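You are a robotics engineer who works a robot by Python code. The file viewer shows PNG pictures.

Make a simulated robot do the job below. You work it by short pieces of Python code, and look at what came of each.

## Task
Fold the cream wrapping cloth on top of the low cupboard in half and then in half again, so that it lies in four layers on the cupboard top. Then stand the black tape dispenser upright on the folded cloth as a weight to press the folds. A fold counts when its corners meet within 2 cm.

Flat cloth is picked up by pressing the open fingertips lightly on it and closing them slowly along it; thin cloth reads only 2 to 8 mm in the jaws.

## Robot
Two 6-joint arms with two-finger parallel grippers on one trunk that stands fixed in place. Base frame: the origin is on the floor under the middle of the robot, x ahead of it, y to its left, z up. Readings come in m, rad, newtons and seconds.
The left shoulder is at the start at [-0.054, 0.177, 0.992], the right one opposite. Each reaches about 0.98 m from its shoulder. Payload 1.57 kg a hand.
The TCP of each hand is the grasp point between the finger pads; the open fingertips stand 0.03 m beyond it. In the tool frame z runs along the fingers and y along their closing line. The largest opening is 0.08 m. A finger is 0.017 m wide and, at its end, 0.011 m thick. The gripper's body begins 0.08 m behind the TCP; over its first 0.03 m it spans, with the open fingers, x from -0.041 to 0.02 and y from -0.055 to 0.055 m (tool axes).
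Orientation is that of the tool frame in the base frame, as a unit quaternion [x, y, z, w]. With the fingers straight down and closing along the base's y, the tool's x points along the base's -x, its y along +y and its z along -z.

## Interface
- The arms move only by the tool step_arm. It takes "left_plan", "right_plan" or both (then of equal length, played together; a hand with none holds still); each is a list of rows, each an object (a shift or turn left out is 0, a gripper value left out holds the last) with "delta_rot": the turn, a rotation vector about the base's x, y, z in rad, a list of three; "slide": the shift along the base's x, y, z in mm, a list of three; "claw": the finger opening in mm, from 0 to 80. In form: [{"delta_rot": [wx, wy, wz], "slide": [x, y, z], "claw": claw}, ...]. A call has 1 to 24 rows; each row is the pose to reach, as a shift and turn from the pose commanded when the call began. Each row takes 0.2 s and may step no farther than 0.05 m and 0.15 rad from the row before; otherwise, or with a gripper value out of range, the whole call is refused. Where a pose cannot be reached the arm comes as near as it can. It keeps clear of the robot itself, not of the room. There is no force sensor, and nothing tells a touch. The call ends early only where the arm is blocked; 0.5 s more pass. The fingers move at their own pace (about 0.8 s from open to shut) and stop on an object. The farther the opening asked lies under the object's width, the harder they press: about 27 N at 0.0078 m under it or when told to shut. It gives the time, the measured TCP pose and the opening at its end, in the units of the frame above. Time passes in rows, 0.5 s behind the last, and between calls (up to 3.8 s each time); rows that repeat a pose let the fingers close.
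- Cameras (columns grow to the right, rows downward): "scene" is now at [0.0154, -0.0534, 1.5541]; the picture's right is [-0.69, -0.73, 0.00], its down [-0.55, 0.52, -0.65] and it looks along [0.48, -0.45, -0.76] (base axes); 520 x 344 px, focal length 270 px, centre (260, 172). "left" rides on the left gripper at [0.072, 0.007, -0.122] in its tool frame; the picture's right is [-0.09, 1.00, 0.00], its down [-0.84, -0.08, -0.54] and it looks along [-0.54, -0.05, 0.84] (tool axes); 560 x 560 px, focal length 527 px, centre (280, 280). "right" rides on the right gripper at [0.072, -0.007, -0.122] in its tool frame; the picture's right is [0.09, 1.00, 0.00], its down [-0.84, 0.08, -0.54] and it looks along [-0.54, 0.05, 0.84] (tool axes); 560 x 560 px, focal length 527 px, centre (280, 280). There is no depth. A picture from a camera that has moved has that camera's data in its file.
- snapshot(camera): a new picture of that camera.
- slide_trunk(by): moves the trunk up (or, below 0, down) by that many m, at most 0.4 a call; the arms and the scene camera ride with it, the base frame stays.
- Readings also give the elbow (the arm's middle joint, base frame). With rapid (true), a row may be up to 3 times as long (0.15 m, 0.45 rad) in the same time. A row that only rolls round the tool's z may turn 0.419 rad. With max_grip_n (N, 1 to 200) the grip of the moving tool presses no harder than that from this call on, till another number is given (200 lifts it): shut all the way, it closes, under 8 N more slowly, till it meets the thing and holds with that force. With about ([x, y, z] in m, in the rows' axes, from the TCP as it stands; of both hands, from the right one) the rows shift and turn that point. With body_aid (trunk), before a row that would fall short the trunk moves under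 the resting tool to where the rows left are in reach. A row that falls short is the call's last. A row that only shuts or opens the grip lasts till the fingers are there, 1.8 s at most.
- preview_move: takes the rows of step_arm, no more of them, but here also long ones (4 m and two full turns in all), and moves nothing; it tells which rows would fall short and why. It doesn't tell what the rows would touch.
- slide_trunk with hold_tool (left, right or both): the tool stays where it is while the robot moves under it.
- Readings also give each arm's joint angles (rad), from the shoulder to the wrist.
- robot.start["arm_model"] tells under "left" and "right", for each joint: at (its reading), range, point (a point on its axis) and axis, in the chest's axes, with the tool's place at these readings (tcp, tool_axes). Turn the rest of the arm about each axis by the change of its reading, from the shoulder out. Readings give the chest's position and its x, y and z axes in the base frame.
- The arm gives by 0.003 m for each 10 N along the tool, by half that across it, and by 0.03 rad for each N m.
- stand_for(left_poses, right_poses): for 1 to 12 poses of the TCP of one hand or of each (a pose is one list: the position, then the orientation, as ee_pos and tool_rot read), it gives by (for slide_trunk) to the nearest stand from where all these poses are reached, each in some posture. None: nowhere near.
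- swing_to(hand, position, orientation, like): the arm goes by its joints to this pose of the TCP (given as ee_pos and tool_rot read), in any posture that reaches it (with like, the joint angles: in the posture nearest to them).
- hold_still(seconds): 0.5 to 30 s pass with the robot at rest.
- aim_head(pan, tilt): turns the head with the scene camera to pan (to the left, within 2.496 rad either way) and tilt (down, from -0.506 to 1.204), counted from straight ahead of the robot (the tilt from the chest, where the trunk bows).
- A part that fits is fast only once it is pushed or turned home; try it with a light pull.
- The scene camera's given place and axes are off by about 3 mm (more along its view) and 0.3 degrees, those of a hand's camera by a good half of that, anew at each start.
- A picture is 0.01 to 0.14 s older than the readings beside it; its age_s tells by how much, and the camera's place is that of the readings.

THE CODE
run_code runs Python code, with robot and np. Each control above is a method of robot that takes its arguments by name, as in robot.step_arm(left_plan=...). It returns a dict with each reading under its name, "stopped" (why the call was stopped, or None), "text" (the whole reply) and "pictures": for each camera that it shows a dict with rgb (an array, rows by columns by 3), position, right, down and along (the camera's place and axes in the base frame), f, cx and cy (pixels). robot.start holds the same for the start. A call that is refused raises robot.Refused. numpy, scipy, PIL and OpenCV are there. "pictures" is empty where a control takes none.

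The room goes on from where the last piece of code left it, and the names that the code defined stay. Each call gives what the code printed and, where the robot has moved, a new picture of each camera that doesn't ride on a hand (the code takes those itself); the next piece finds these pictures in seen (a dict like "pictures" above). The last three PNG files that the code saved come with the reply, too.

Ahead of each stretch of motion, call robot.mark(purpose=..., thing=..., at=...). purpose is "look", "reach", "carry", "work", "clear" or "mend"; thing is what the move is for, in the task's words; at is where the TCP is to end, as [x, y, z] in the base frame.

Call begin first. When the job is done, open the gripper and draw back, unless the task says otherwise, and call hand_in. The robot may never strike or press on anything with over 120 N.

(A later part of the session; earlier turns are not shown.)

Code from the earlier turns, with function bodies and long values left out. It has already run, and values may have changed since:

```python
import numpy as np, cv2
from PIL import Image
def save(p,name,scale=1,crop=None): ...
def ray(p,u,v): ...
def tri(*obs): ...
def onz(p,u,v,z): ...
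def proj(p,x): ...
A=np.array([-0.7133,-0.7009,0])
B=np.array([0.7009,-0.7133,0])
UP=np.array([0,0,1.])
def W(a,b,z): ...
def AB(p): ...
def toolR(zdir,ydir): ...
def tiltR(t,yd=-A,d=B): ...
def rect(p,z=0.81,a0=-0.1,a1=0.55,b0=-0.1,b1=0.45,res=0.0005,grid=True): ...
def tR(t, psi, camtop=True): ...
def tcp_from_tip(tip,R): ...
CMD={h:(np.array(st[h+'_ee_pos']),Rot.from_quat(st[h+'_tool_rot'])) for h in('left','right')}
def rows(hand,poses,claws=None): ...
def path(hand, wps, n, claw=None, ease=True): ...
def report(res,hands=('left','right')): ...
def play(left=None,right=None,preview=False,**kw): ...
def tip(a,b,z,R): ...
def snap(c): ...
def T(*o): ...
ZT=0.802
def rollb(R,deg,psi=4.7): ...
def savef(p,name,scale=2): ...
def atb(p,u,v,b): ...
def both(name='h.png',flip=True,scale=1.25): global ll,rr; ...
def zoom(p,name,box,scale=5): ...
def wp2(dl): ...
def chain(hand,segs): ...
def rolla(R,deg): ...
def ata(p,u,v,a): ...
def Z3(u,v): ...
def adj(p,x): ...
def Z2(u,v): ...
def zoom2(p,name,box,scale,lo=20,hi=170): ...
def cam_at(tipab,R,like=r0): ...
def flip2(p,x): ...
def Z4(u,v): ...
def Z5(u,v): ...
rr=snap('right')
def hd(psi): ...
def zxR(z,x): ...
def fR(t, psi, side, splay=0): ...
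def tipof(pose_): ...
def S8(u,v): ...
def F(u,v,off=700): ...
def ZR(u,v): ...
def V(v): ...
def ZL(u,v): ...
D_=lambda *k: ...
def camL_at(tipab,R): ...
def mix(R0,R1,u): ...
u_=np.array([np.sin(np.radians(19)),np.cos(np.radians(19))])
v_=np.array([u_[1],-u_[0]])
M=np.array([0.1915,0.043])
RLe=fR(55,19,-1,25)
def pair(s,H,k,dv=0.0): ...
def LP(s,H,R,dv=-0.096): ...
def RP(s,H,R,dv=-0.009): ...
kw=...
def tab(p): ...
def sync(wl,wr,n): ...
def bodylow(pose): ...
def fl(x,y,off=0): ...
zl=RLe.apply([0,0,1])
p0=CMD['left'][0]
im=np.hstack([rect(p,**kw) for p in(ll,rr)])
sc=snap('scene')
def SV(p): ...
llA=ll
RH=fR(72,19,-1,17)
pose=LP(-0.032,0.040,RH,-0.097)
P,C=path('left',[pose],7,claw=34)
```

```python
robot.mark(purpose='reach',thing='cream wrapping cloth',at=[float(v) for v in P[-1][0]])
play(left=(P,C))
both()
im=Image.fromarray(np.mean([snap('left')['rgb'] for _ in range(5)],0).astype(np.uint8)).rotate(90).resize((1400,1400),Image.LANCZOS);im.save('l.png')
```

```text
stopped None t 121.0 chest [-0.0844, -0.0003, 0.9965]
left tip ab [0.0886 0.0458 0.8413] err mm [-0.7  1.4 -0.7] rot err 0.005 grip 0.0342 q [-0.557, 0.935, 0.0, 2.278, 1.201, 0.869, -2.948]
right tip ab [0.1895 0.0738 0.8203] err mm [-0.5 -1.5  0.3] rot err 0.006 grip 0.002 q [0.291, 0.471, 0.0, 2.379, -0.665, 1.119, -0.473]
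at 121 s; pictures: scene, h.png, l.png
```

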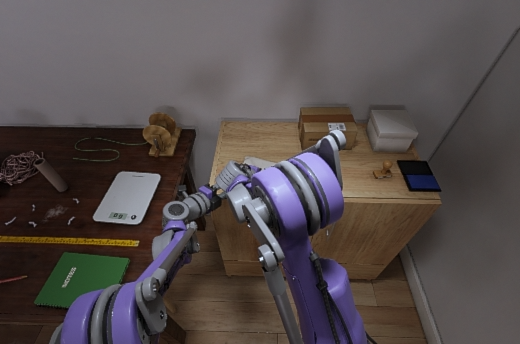

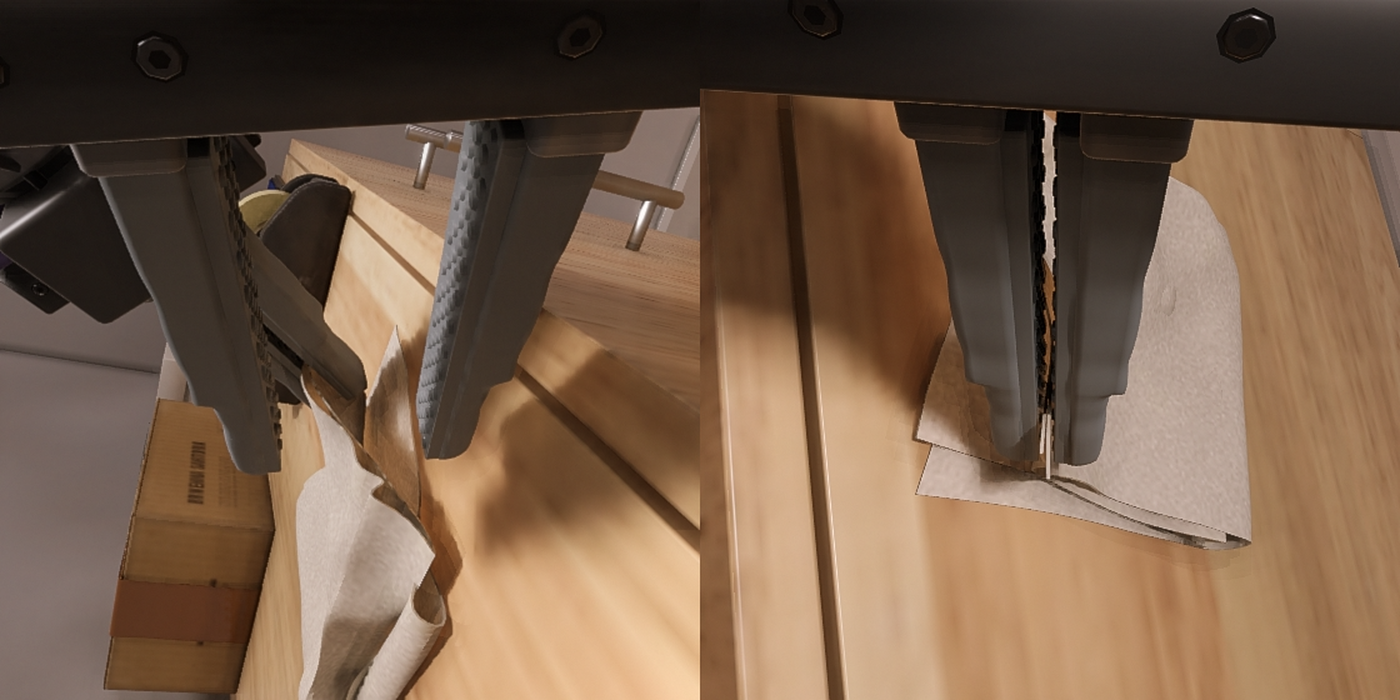

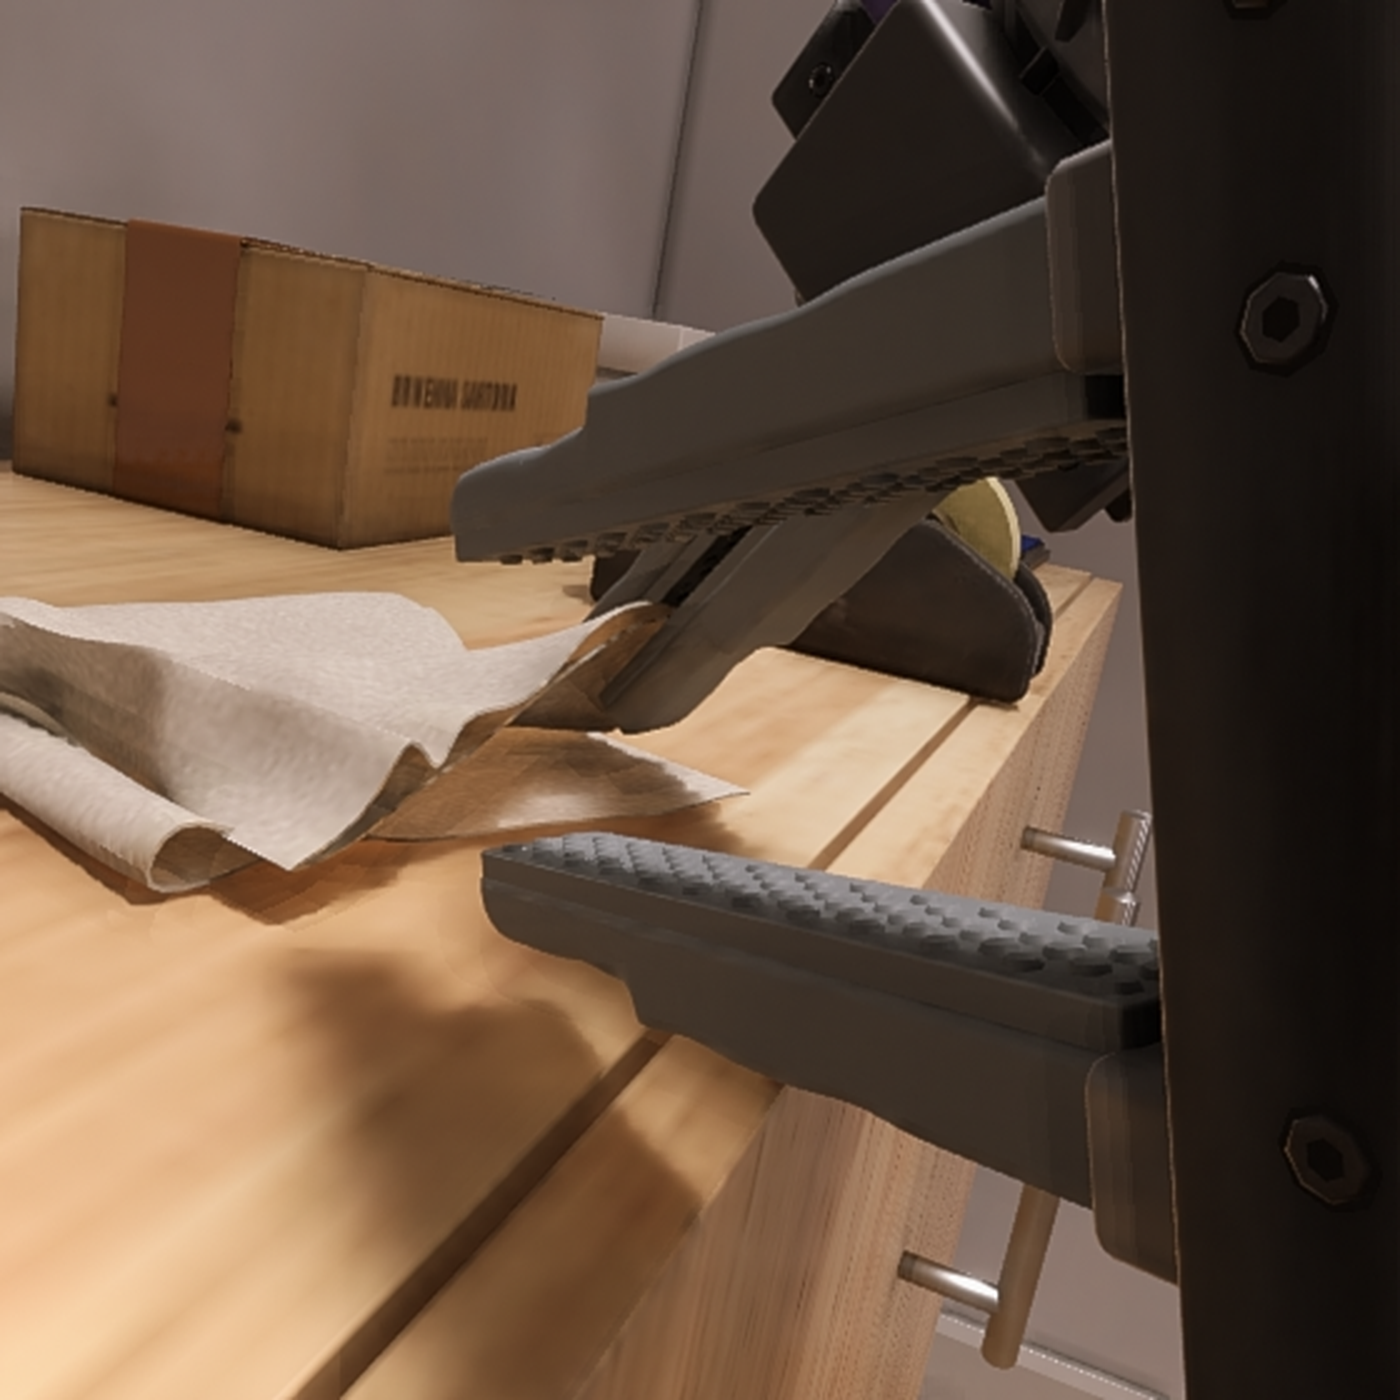

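```python
llB=snap('left');avg=np.mean([snap('left')['rgb'] for _ in range(10)],0)
a=np.rot90(avg);a=(255*(a/255)**0.75).clip(0,255).astype(np.uint8)
Image.fromarray(a).crop((40,220,310,380)).resize((270*7,160*7),Image.BICUBIC).save('l.png')
def r90(x,y,sc=2.5): # pixel in the turned picture -> raw
    return (560-y/sc,x/sc)
print(T((llA,560-362.4,560-387),(llB,*r90(291,868))), SV(T((llA,560-362.4,560-387),(llB,*r90(291,868)))[0]))
print(T((llA,560-358.6,560-441),(llB,*r90(152,885))), SV(T((llA,560-358.6,560-441),(llB,*r90(152,885)))[0]))
```

```text
(array([0.0853, 0.0752, 0.8115]), [0.0003, 0.0003]) [-0.0041 -0.1109  0.0095]
(array([0.0785, 0.0927, 0.8057]), [0.0004, 0.0004]) [ 0.0102 -0.123   0.0037]
at 121 s; pictures: l.png
```

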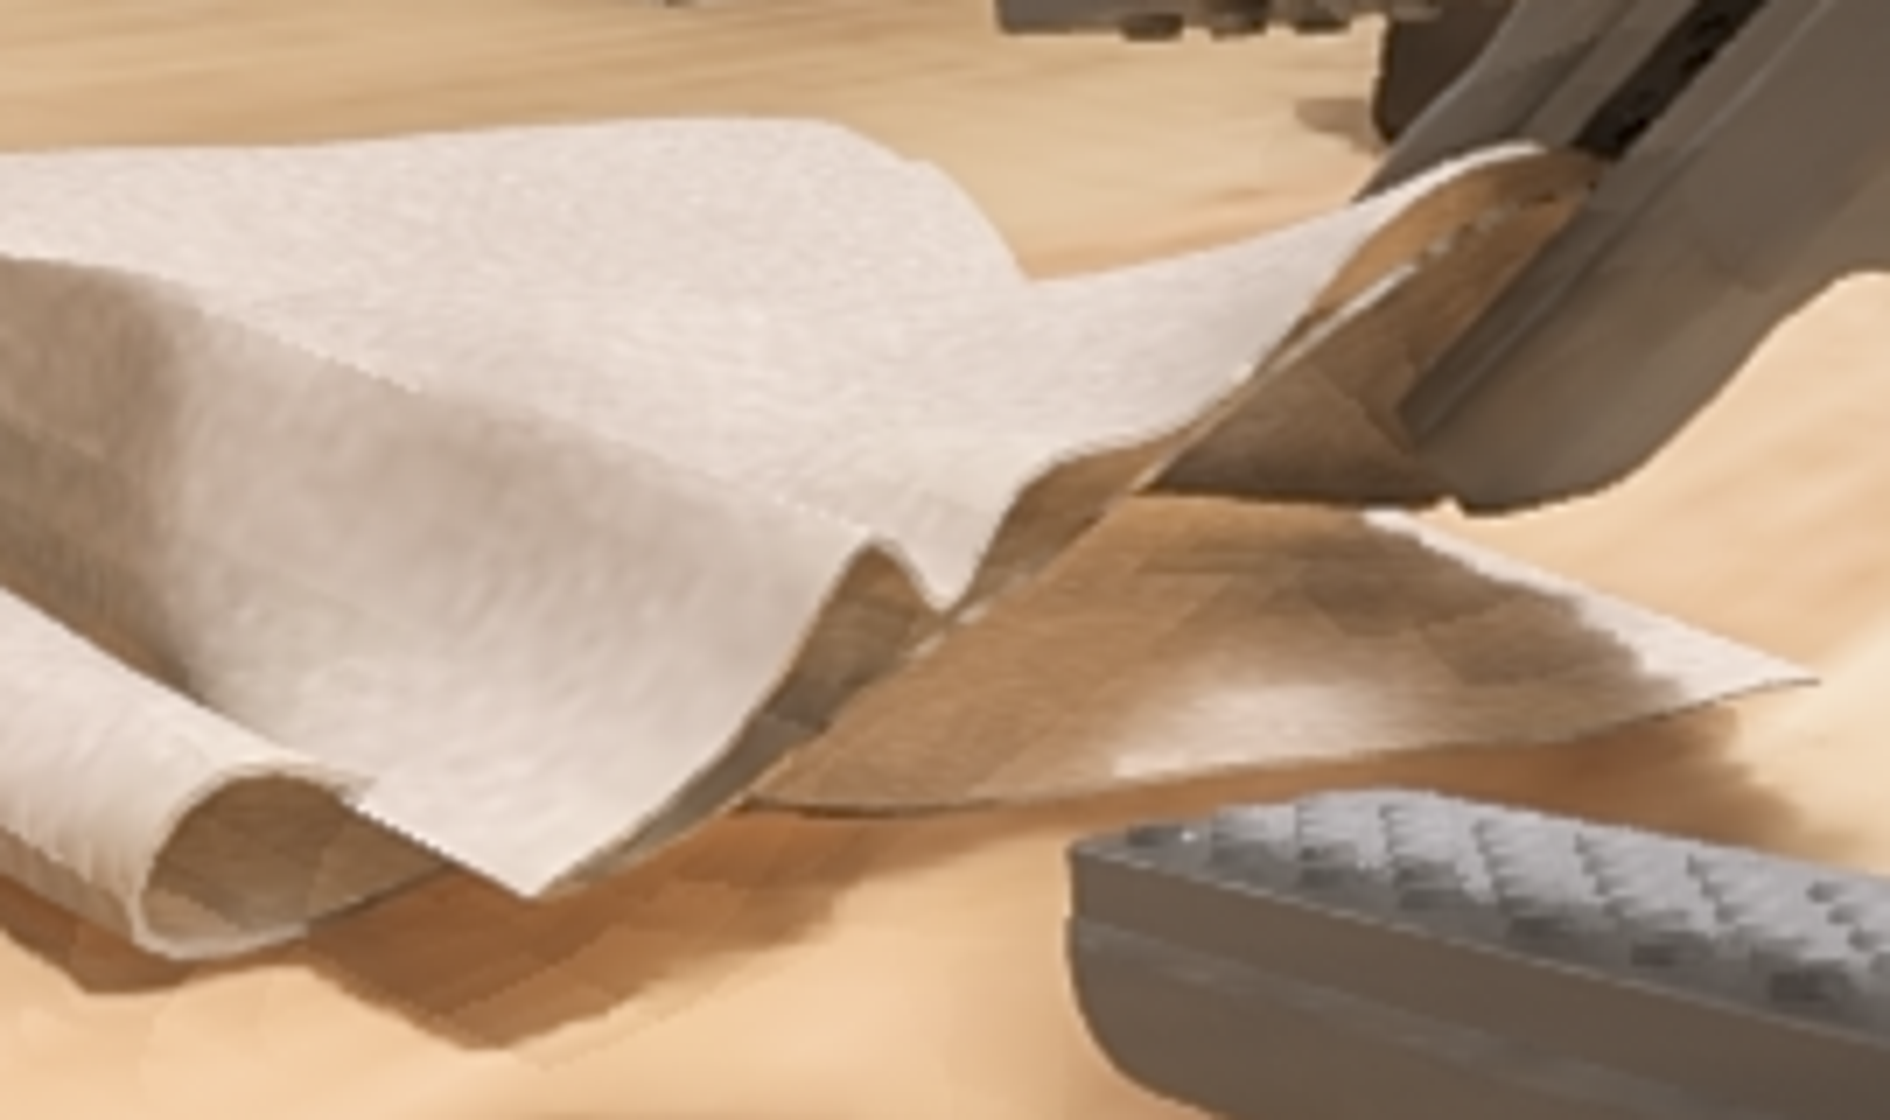

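```python
def ons(p,u,v,s0):
    o,d=ray(p,u,v);n=u_[0]*A+u_[1]*B;q=W(*(M+s0*u_),0)
    return SV(AB(o+d*((q-o)@n)/(d@n)))
for n,(x,y) in dict(corner=(530,895),flank=(700,770),peak=(875,542),valley=(938,608),p2=(1060,455),m=(1250,370),top=(1530,145),inner=(800,760)).items():
    print(n,ons(llB,*r90(40+x/7,220+y/7,1),-0.004),ons(llB,*r90(40+x/7,220+y/7,1),0.0))
RS=fR(55,49,-1,0)
def CP(s,dv,z,R=RS): return LP(s+0.0065,z+0.007-ZT,R,dv+0.0038)
segs=[([LP(-0.012,0.043,mix(RH,RS,0.55),-0.092),CP(0.011,-0.092,0.826)],6,0),([CP(0.012,-0.092,0.8045)],4,0),([CP(0.023,-0.117,0.8045)],8,0),([CP(0.022,-0.119,0.830),CP(0.0,-0.13,0.85)],6,0)]
P,C=chain('left',segs)
for p in P: print(SV(tab(p)),round(bodylow(p),3))
play(left=(P,C),preview=True)
```

```text
corner [-0.004  -0.1109  0.0095] [ 0.     -0.1082  0.0073]
flank [-0.004  -0.1017  0.0144] [ 0.     -0.0987  0.0125]
peak [-0.004  -0.0923  0.0255] [ 0.     -0.089   0.0238]
valley [-0.004  -0.0876  0.0212] [ 0.     -0.0842  0.0194]
p2 [-0.004  -0.0805  0.029 ] [ 0.     -0.0769  0.0275]
m [-0.004  -0.0672  0.0327] [ 0.     -0.0633  0.0313]
top [-0.004  -0.0467  0.0451] [ 0.     -0.0422  0.044 ]
inner [-0.004  -0.0955  0.0139] [ 0.     -0.0924  0.0119]
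[-0.029  -0.0959  0.0422] 0.025
[-0.023  -0.0943  0.0438] 0.034
[-0.0143 -0.0924  0.0434] 0.041
[-0.0036 -0.0907  0.0406] 0.047
[ 0.0083 -0.0892  0.0356] 0.049
[ 0.0175 -0.0882  0.031 ] 0.049
[ 0.0177 -0.0882  0.0266] 0.045
[ 0.018  -0.0882  0.0202] 0.038
[ 0.0183 -0.0882  0.0139] 0.032
[ 0.0185 -0.0882  0.0095] 0.028
[ 0.0194 -0.0903  0.0095] 0.028
[ 0.0207 -0.0933  0.0095] 0.028
[ 0.0223 -0.0968  0.0095] 0.028
[ 0.024  -0.1007  0.0095] 0.028
[ 0.0257 -0.1046  0.0095] 0.028
[ 0.0273 -0.1081  0.0095] 0.028
[ 0.0286 -0.1111  0.0095] 0.028
[ 0.0295 -0.1132  0.0095] 0.028
[ 0.0296 -0.1137  0.0173] 0.035
[ 0.0292 -0.1145  0.0276] 0.046
[ 0.028  -0.1155  0.0373] 0.055
[ 0.0221 -0.1186  0.0457] 0.064
[ 0.0135 -0.1228  0.0517] 0.07
[ 0.0065 -0.1262  0.055 ] 0.073
every row is in reach
at 121 s; pictures: scene
```

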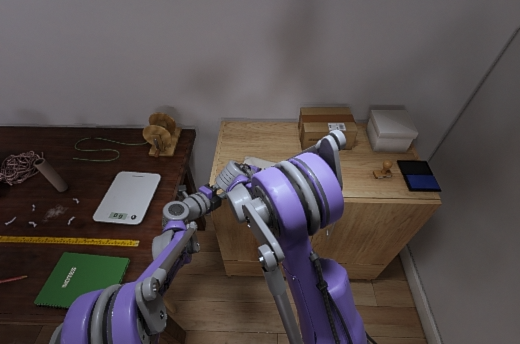

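```python
segs=[([LP(-0.012,0.049,mix(RH,RS,0.55),-0.094),CP(0.011,-0.095,0.833)],6,0),([CP(0.012,-0.095,0.8045)],5,0),([CP(0.023,-0.118,0.8045)],8,0)]
P,C=chain('left',segs);C=[20,8]+[0]*(len(P)-2)
robot.mark(purpose='work',thing='cream wrapping cloth',at=[float(v) for v in P[-1][0]])
play(left=(P,C))
both()
def lview(box=(0,150,400,450),sc=4,name='l.png',cam='left',k=1):
    avg=np.mean([snap(cam)['rgb'] for _ in range(6)],0)
    a=np.rot90(avg,k);a=(255*(a/255)**0.75).clip(0,255).astype(np.uint8)
    im=Image.fromarray(a).crop(box);im.resize((im.width*sc,im.height*sc),Image.BICUBIC).save(name)
lview()
```

```text
stopped None t 125.0 chest [-0.0843, -0.0004, 0.9965]
left tip ab [0.0937 0.1083 0.8113] err mm [ 0.5  0.3 -0.2] rot err 0.004 grip 0.0001 q [-0.588, 1.218, 0.0, 1.794, 0.864, 1.086, -2.932]
right tip ab [0.1897 0.0738 0.8203] err mm [-0.3 -1.5  0.3] rot err 0.006 grip 0.002 q [0.291, 0.471, 0.0, 2.379, -0.665, 1.119, -0.473]
at 125 s; pictures: scene, h.png, l.png
```

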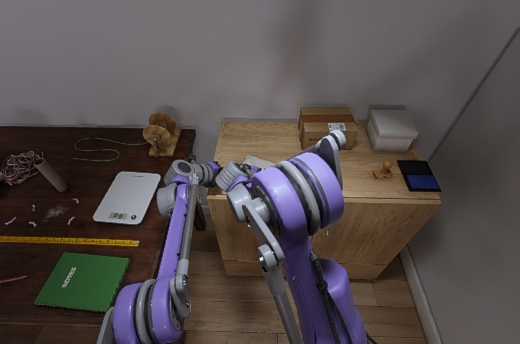

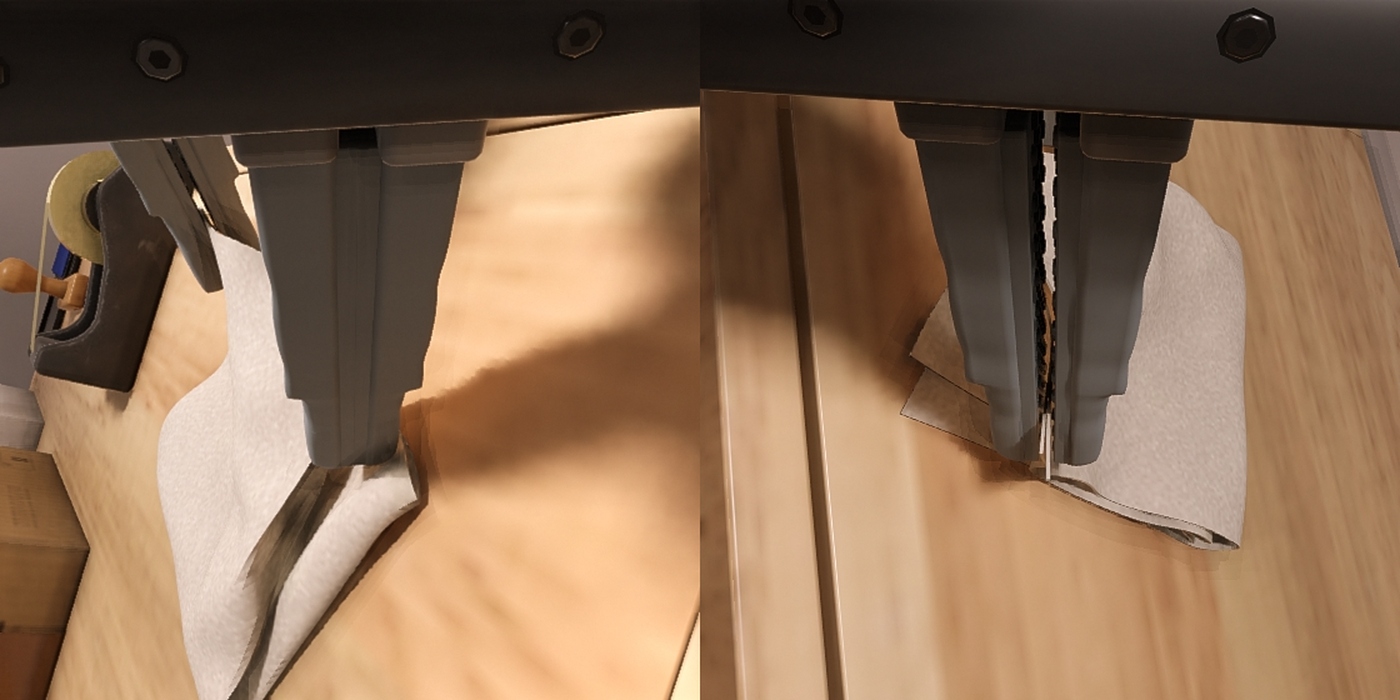

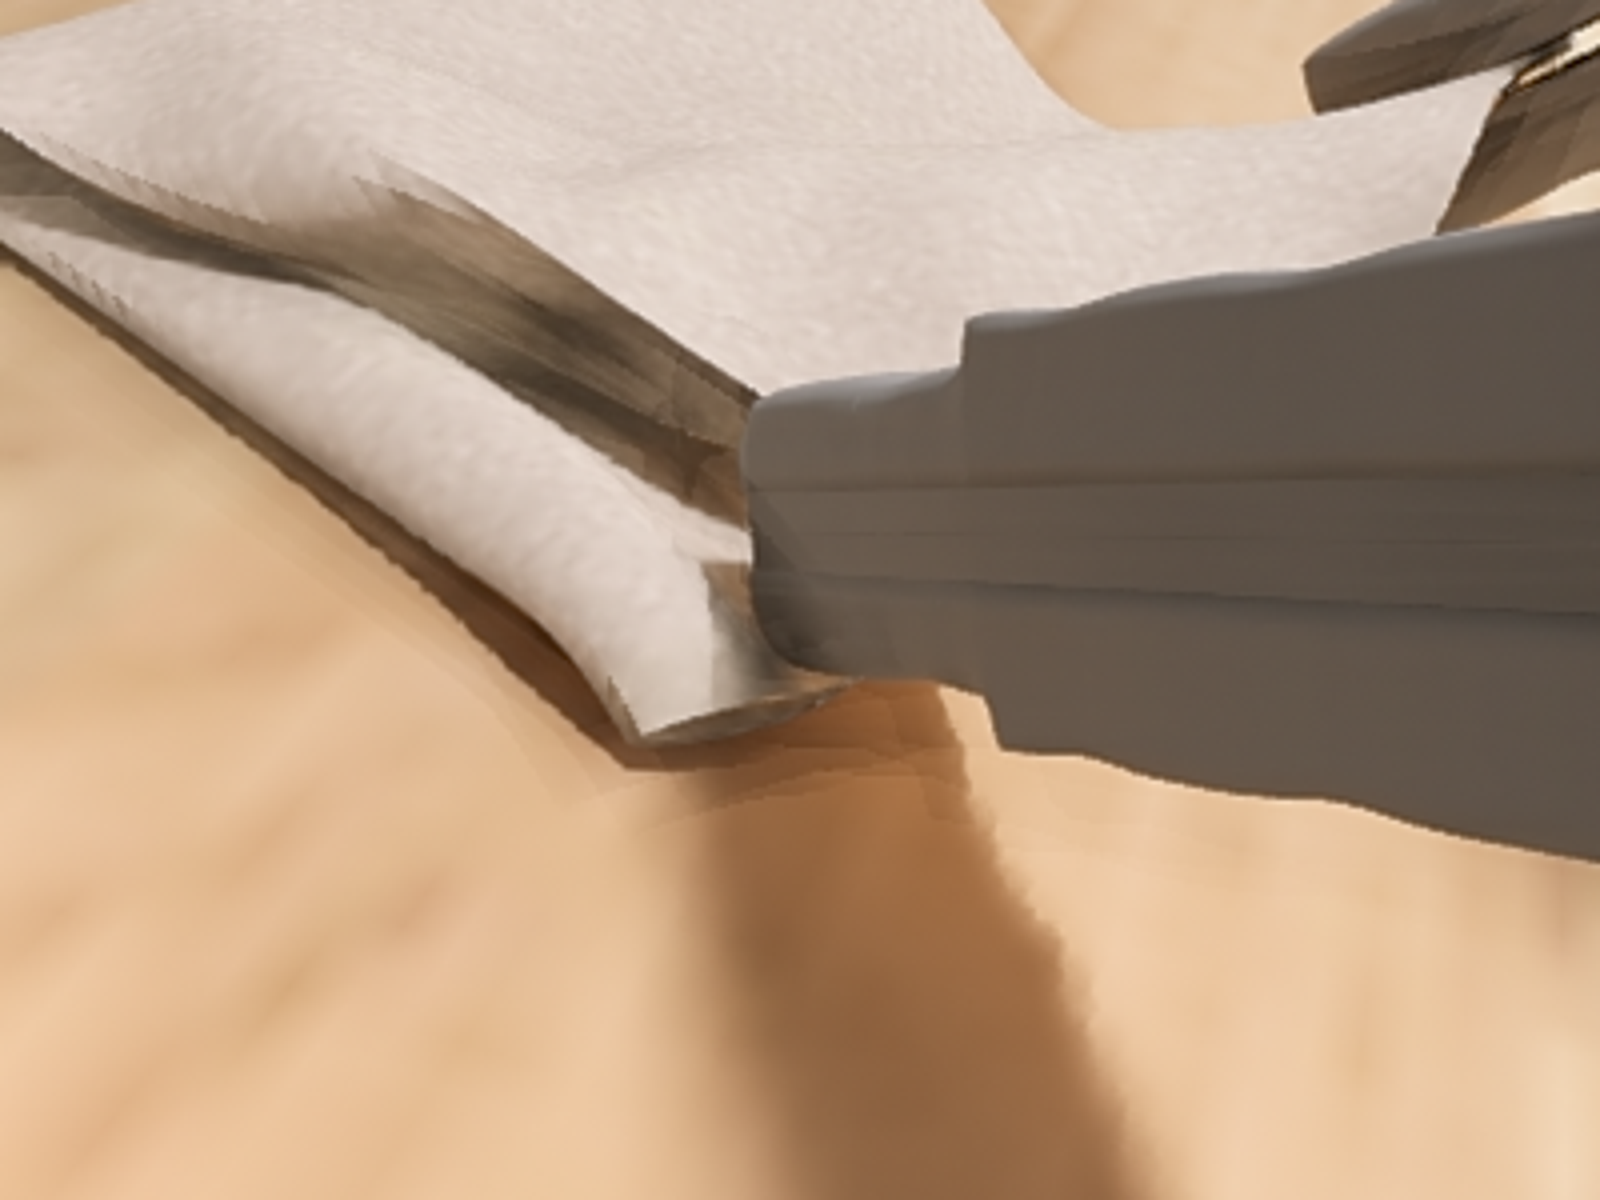

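```python
im=np.hstack([rect(p,**kw) for p in(ll,rr)]);Image.fromarray(im).resize((int(im.shape[1]*1.4),int(im.shape[0]*1.4)),Image.LANCZOS).save('r.png')
for n,(x,y) in dict(c1=(909,353),c2=(900,413),fold=(1240,548)).items():
    q=AB(onz(rr,*fl(x,y,700),ZT+0.001));print(n,np.round(q,4),SV(q))
q=AB(onz(ll,*r90(640/4,150+738/4,1),ZT+0.003));print(q,SV(q))
zoom2('right','z2.png',(140,120,470,460),3,20,230)
```

```text
c1 [0.1627 0.0462 0.803 ] [-0.0063 -0.0283  0.001 ]
c2 [0.1777 0.0419 0.803 ] [-0.0055 -0.0127  0.001 ]
fold [0.2315 0.1708 0.803 ] [ 0.1339 -0.0038  0.001 ]
[0.06929102 0.1155044  0.805     ] [ 0.0288 -0.1392  0.003 ]
at 125 s; pictures: r.png, z2.png
```

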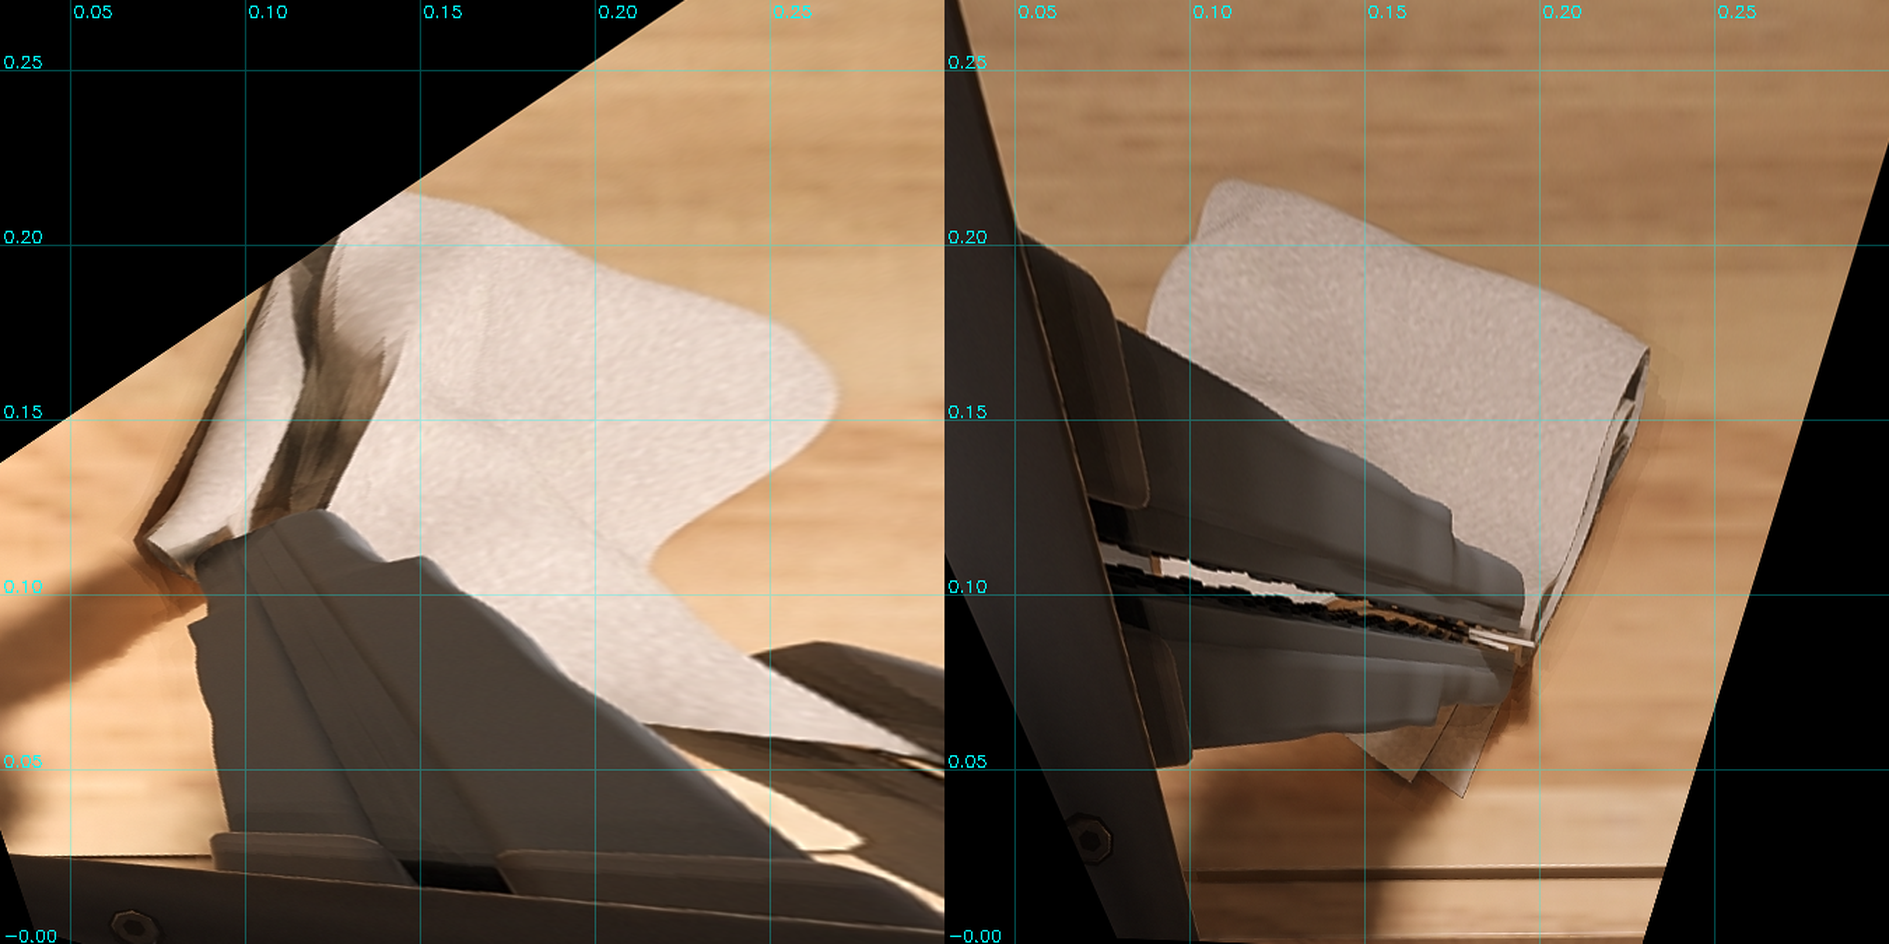

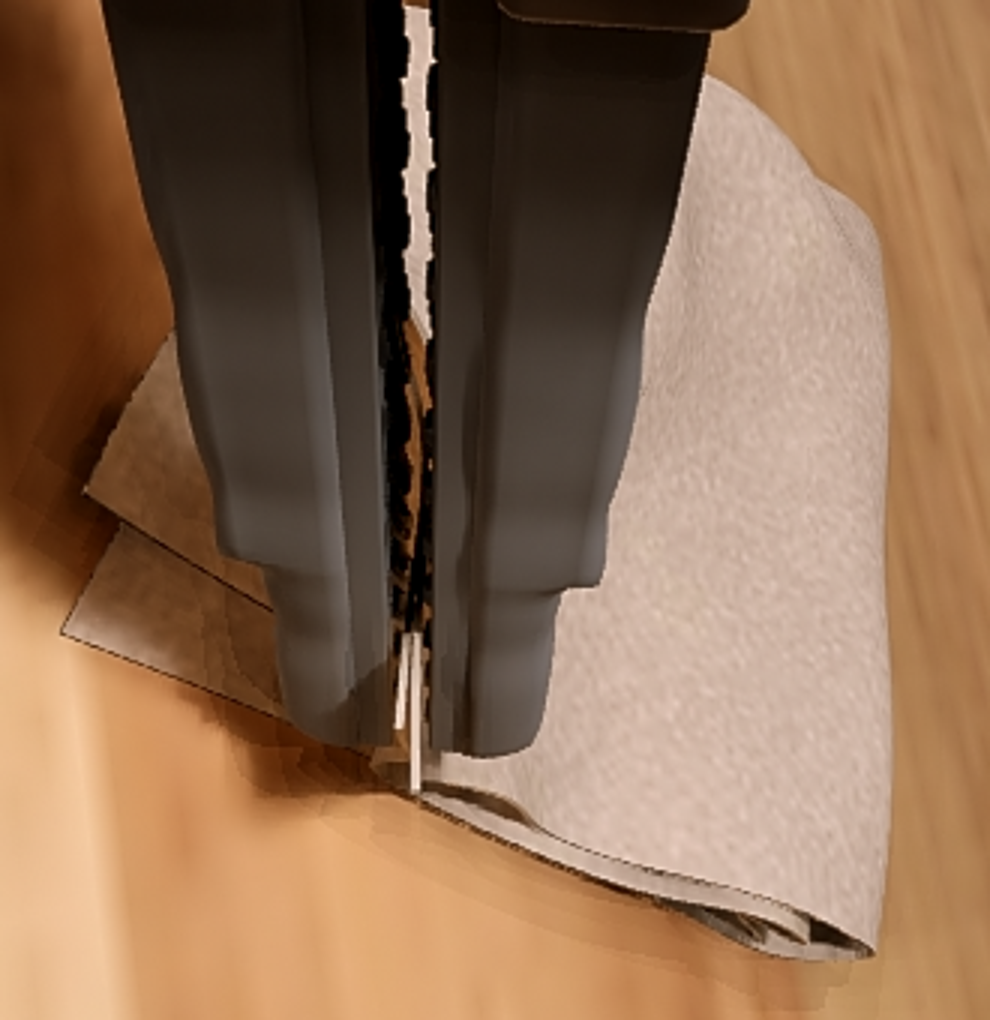

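```python
segs=[([CP(0.022,-0.119,0.826),LP(-0.005,0.050,mix(RS,RH,0.5),-0.122),LP(-0.03,0.046,RH,-0.115)],10,30)]
P,C=chain('left',segs);C=[0,0,0,0,4,10,16,22,28,30]
play(left=(P,C),preview=True)
robot.mark(purpose='mend',thing='cream wrapping cloth',at=[float(v) for v in P[-1][0]])
llC=ll
play(left=(P,C))
both()
im=np.hstack([rect(p,**kw) for p in(ll,rr)]);Image.fromarray(im).resize((int(im.shape[1]*1.4),int(im.shape[0]*1.4)),Image.LANCZOS).save('r.png')
lview((0,180,330,400),6)
```

```text
every row is in reach
stopped None t 127.8 chest [-0.0843, -0.0004, 0.9966]
left tip ab [0.0724 0.0534 0.8476] err mm [-0.7  1.3 -0.5] rot err 0.004 grip 0.0332 q [-0.532, 0.946, 0.0, 2.234, 1.215, 0.895, -2.962]
right tip ab [0.1895 0.0738 0.8202] err mm [-0.5 -1.4  0.2] rot err 0.006 grip 0.002 q [0.291, 0.471, 0.0, 2.379, -0.665, 1.119, -0.473]
at 128 s; pictures: scene, h.png, r.png, l.png
```

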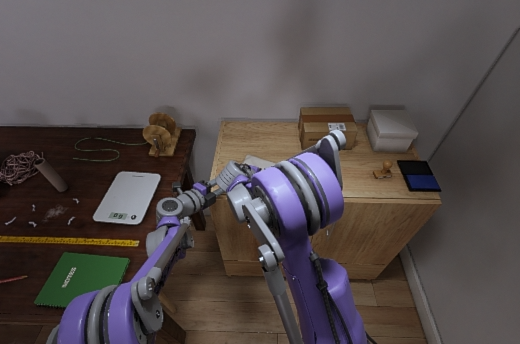

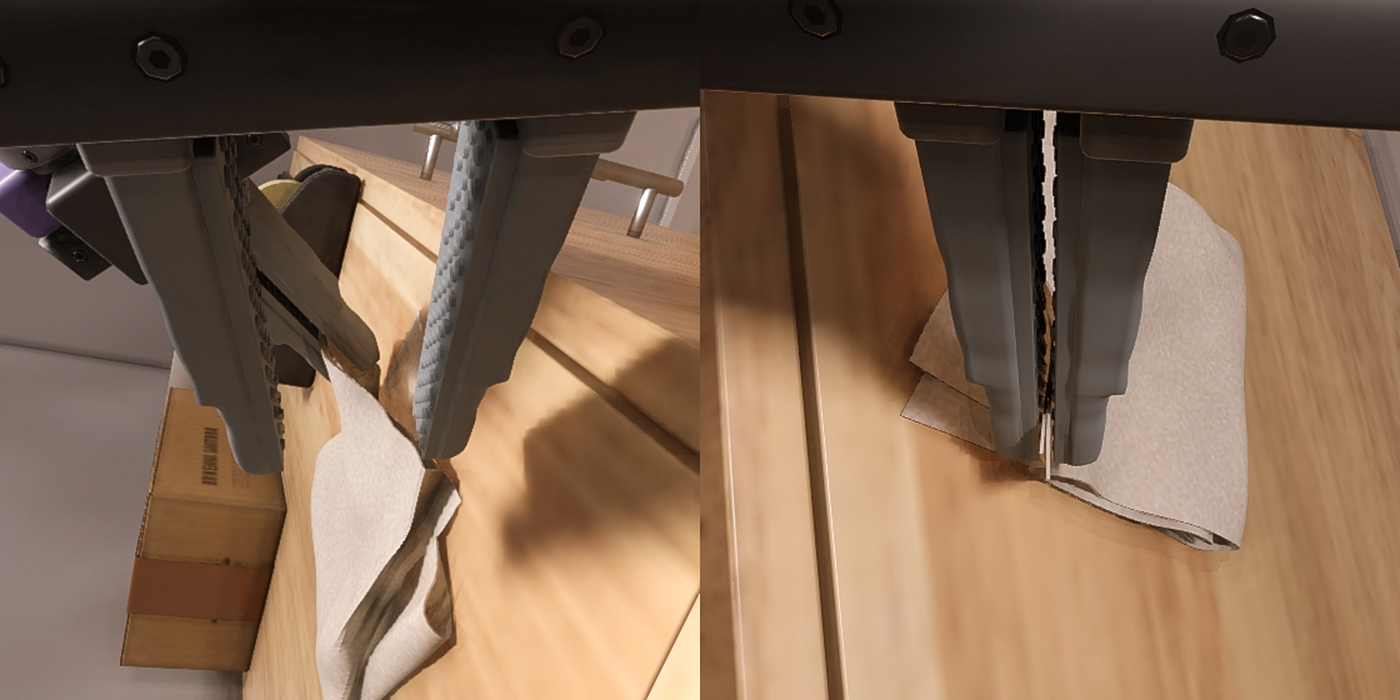

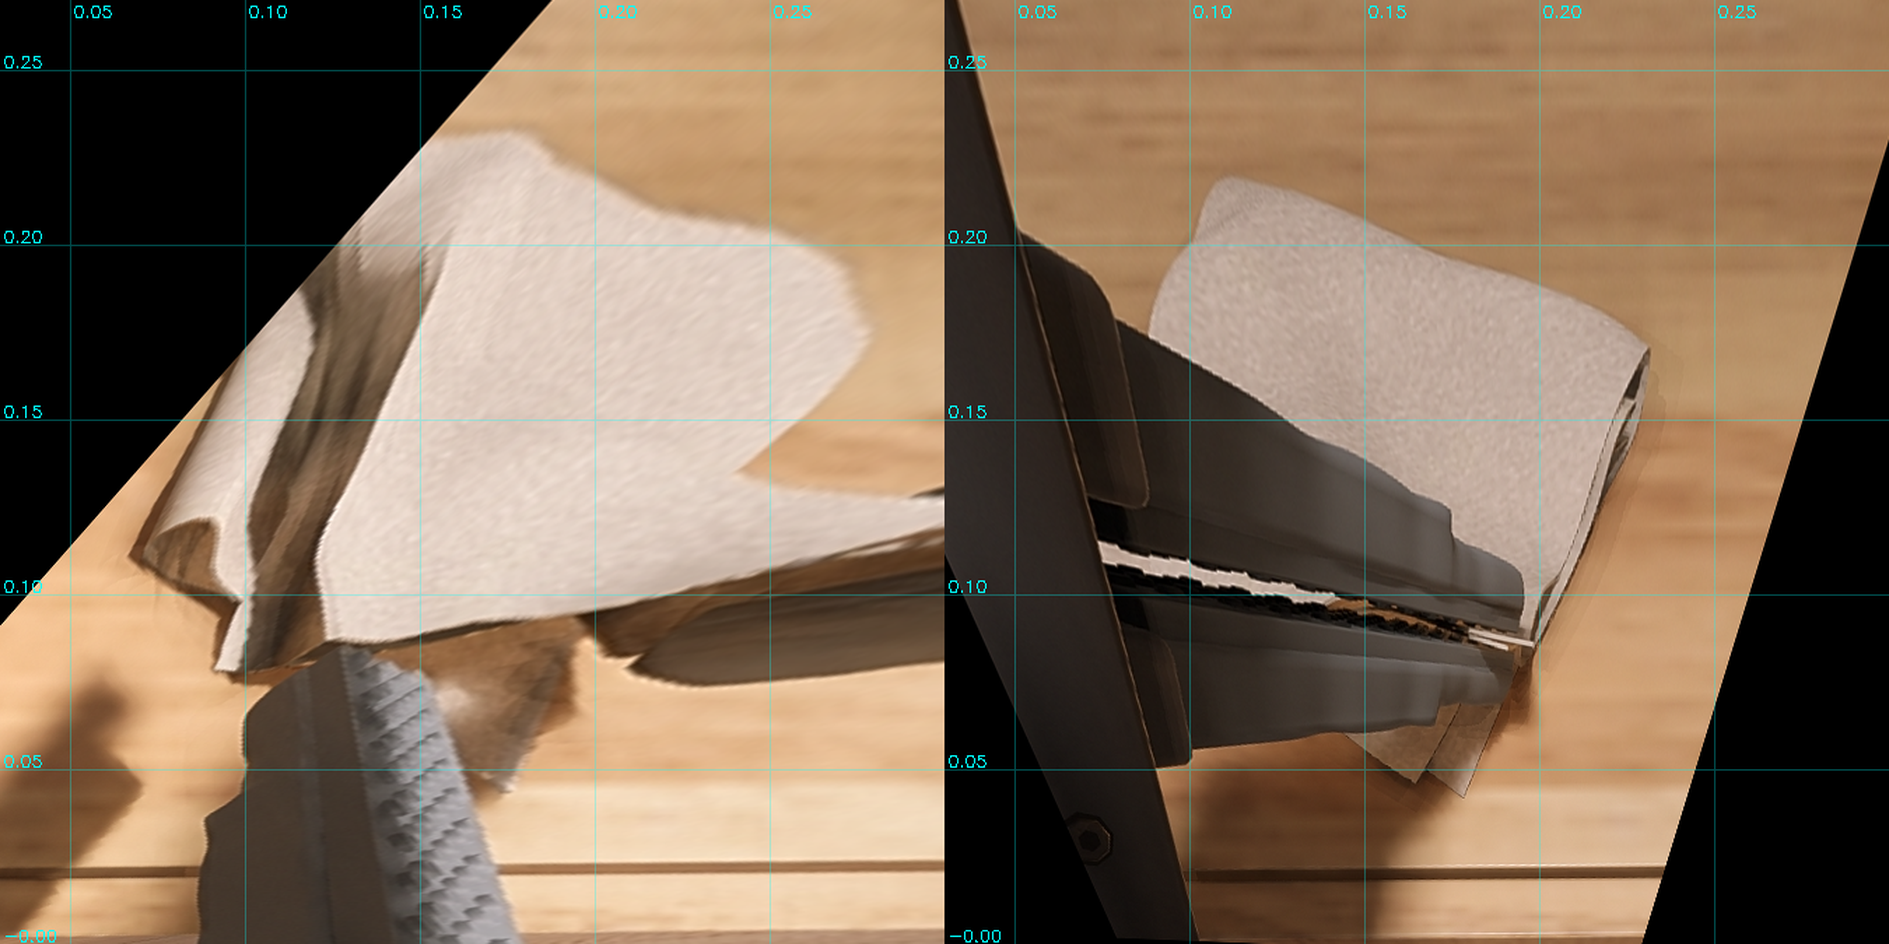

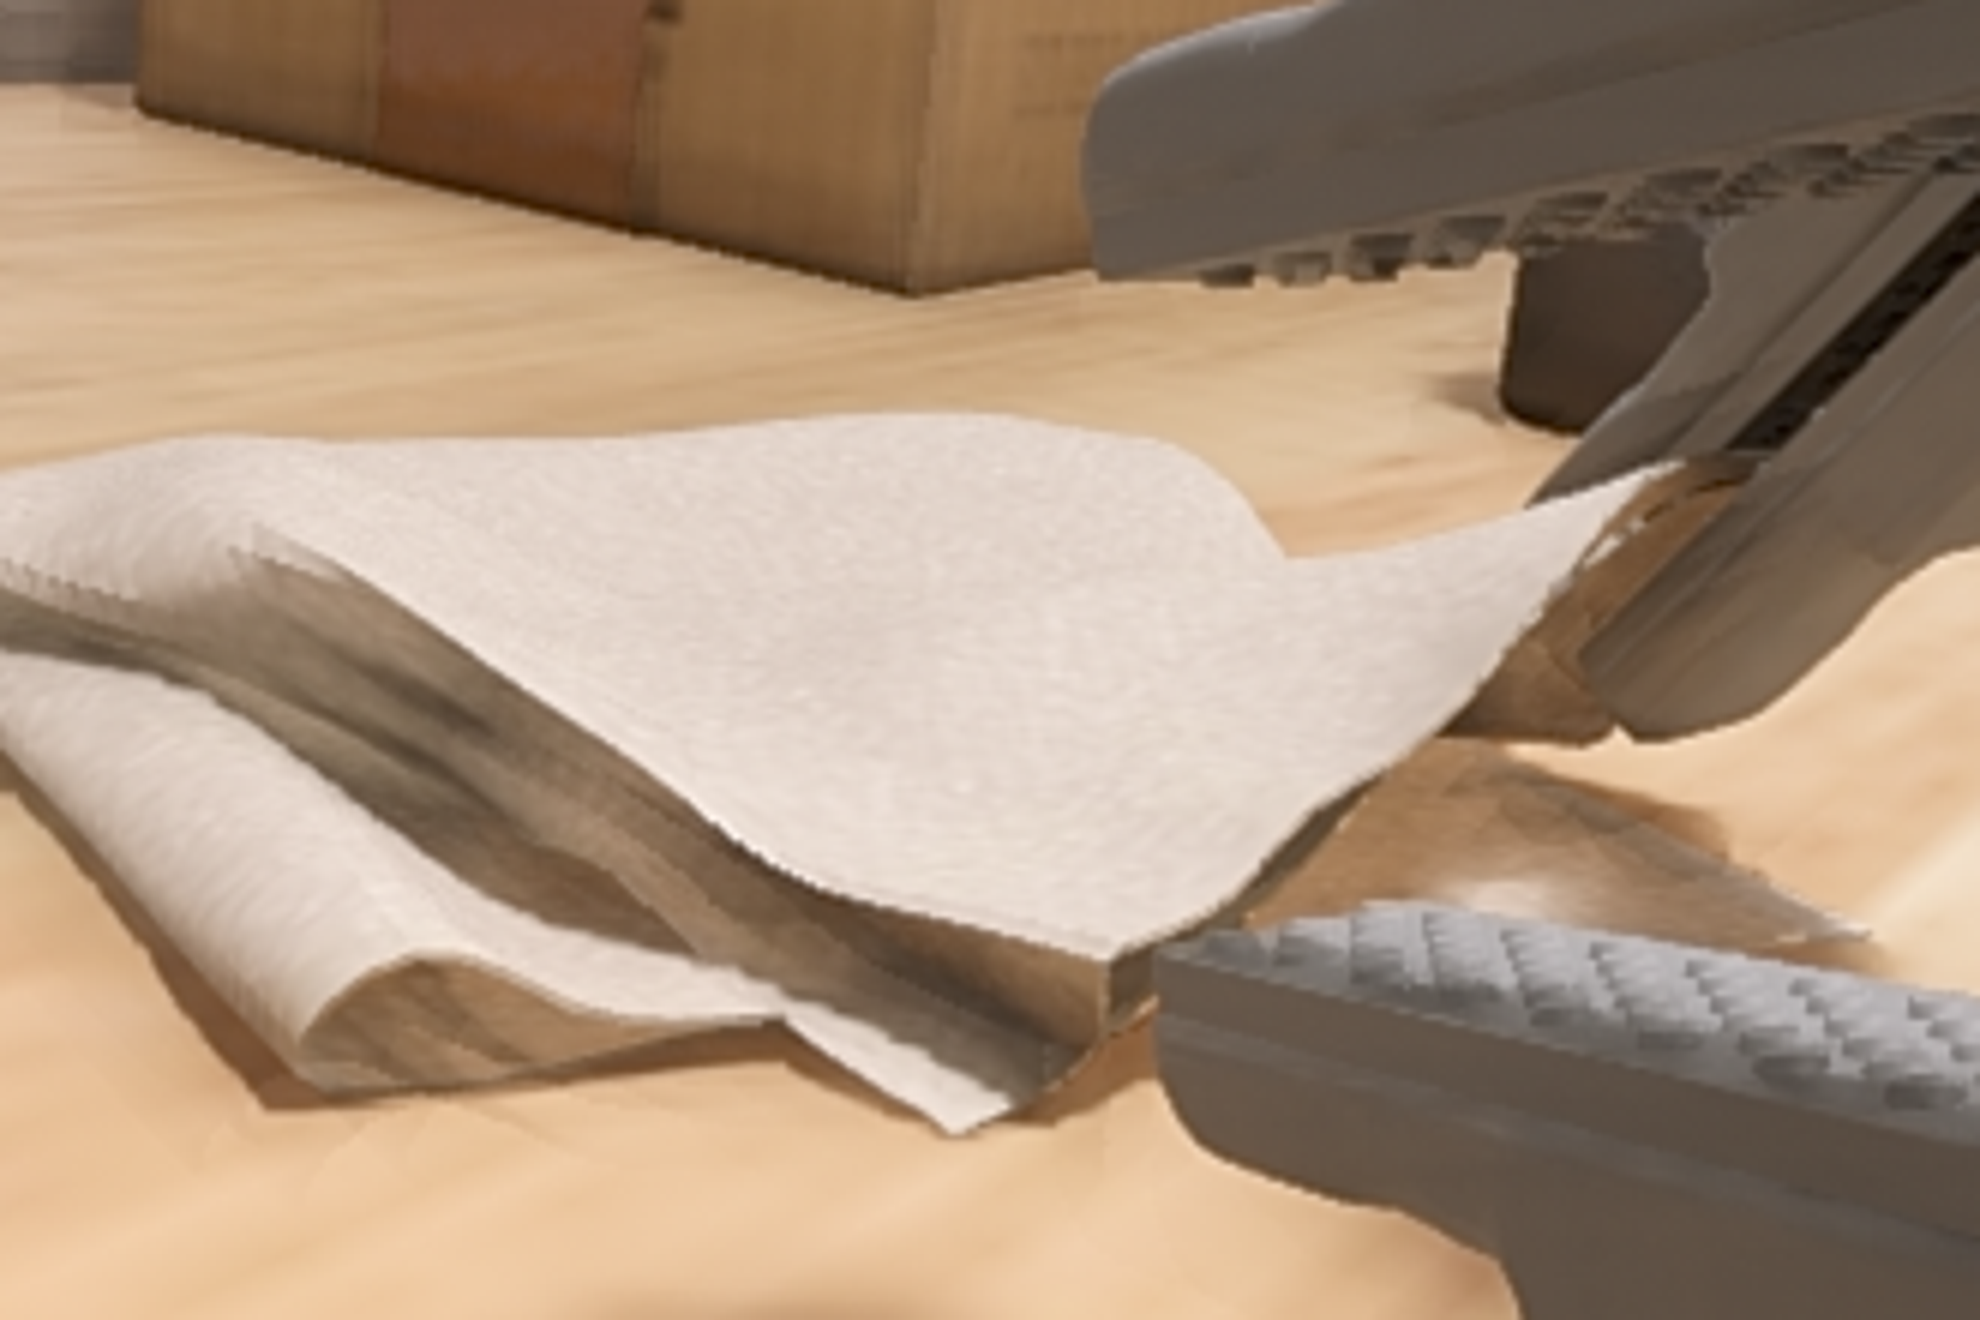

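```python
llD=ll
def lp(x,y,box,sc): return r90(box[0]+x/sc,box[1]+y/sc,1)
bx=(0,180)
print('low',SV(AB(onz(llD,*lp(955,1130,bx,6),ZT+0.002))),'NM',SV(AB(onz(llD,*lp(300,1055,bx,6),ZT+0.004))))
print('upper',[ons(llD,*lp(1110,958,bx,6),s) for s in(-0.004,0,0.004)])
RRu=fR(28,19,+1,8)
P,C=path('right',[RP(0.042,0.047,RRu,-0.022)],7)
play(right=(P,C),preview=True)
robot.mark(purpose='mend',thing='cream wrapping cloth',at=[float(v) for v in P[-1][0]])
play(right=(P,C))
both()
lview((0,160,330,400),6)
```

```text
low [-0.     -0.1075  0.002 ] NM [ 0.0242 -0.1383  0.004 ]
upper [array([-0.004 , -0.0999,  0.0139]), array([ 0.    , -0.0963,  0.0117]), array([ 0.004 , -0.0927,  0.0096])]
every row is in reach
stopped None t 129.6 chest [-0.0845, -0.0004, 0.9965]
left tip ab [0.0727 0.0533 0.8477] err mm [-0.4  1.2 -0.4] rot err 0.004 grip 0.0298 q [-0.532, 0.946, 0.0, 2.234, 1.215, 0.895, -2.962]
right tip ab [0.1857 0.0901 0.8495] err mm [1.4 0.1 0.5] rot err 0.005 grip 0.002 q [0.478, 0.344, 0.0, 2.203, -0.14, 0.972, -0.888]
at 130 s; pictures: scene, h.png, l.png
```

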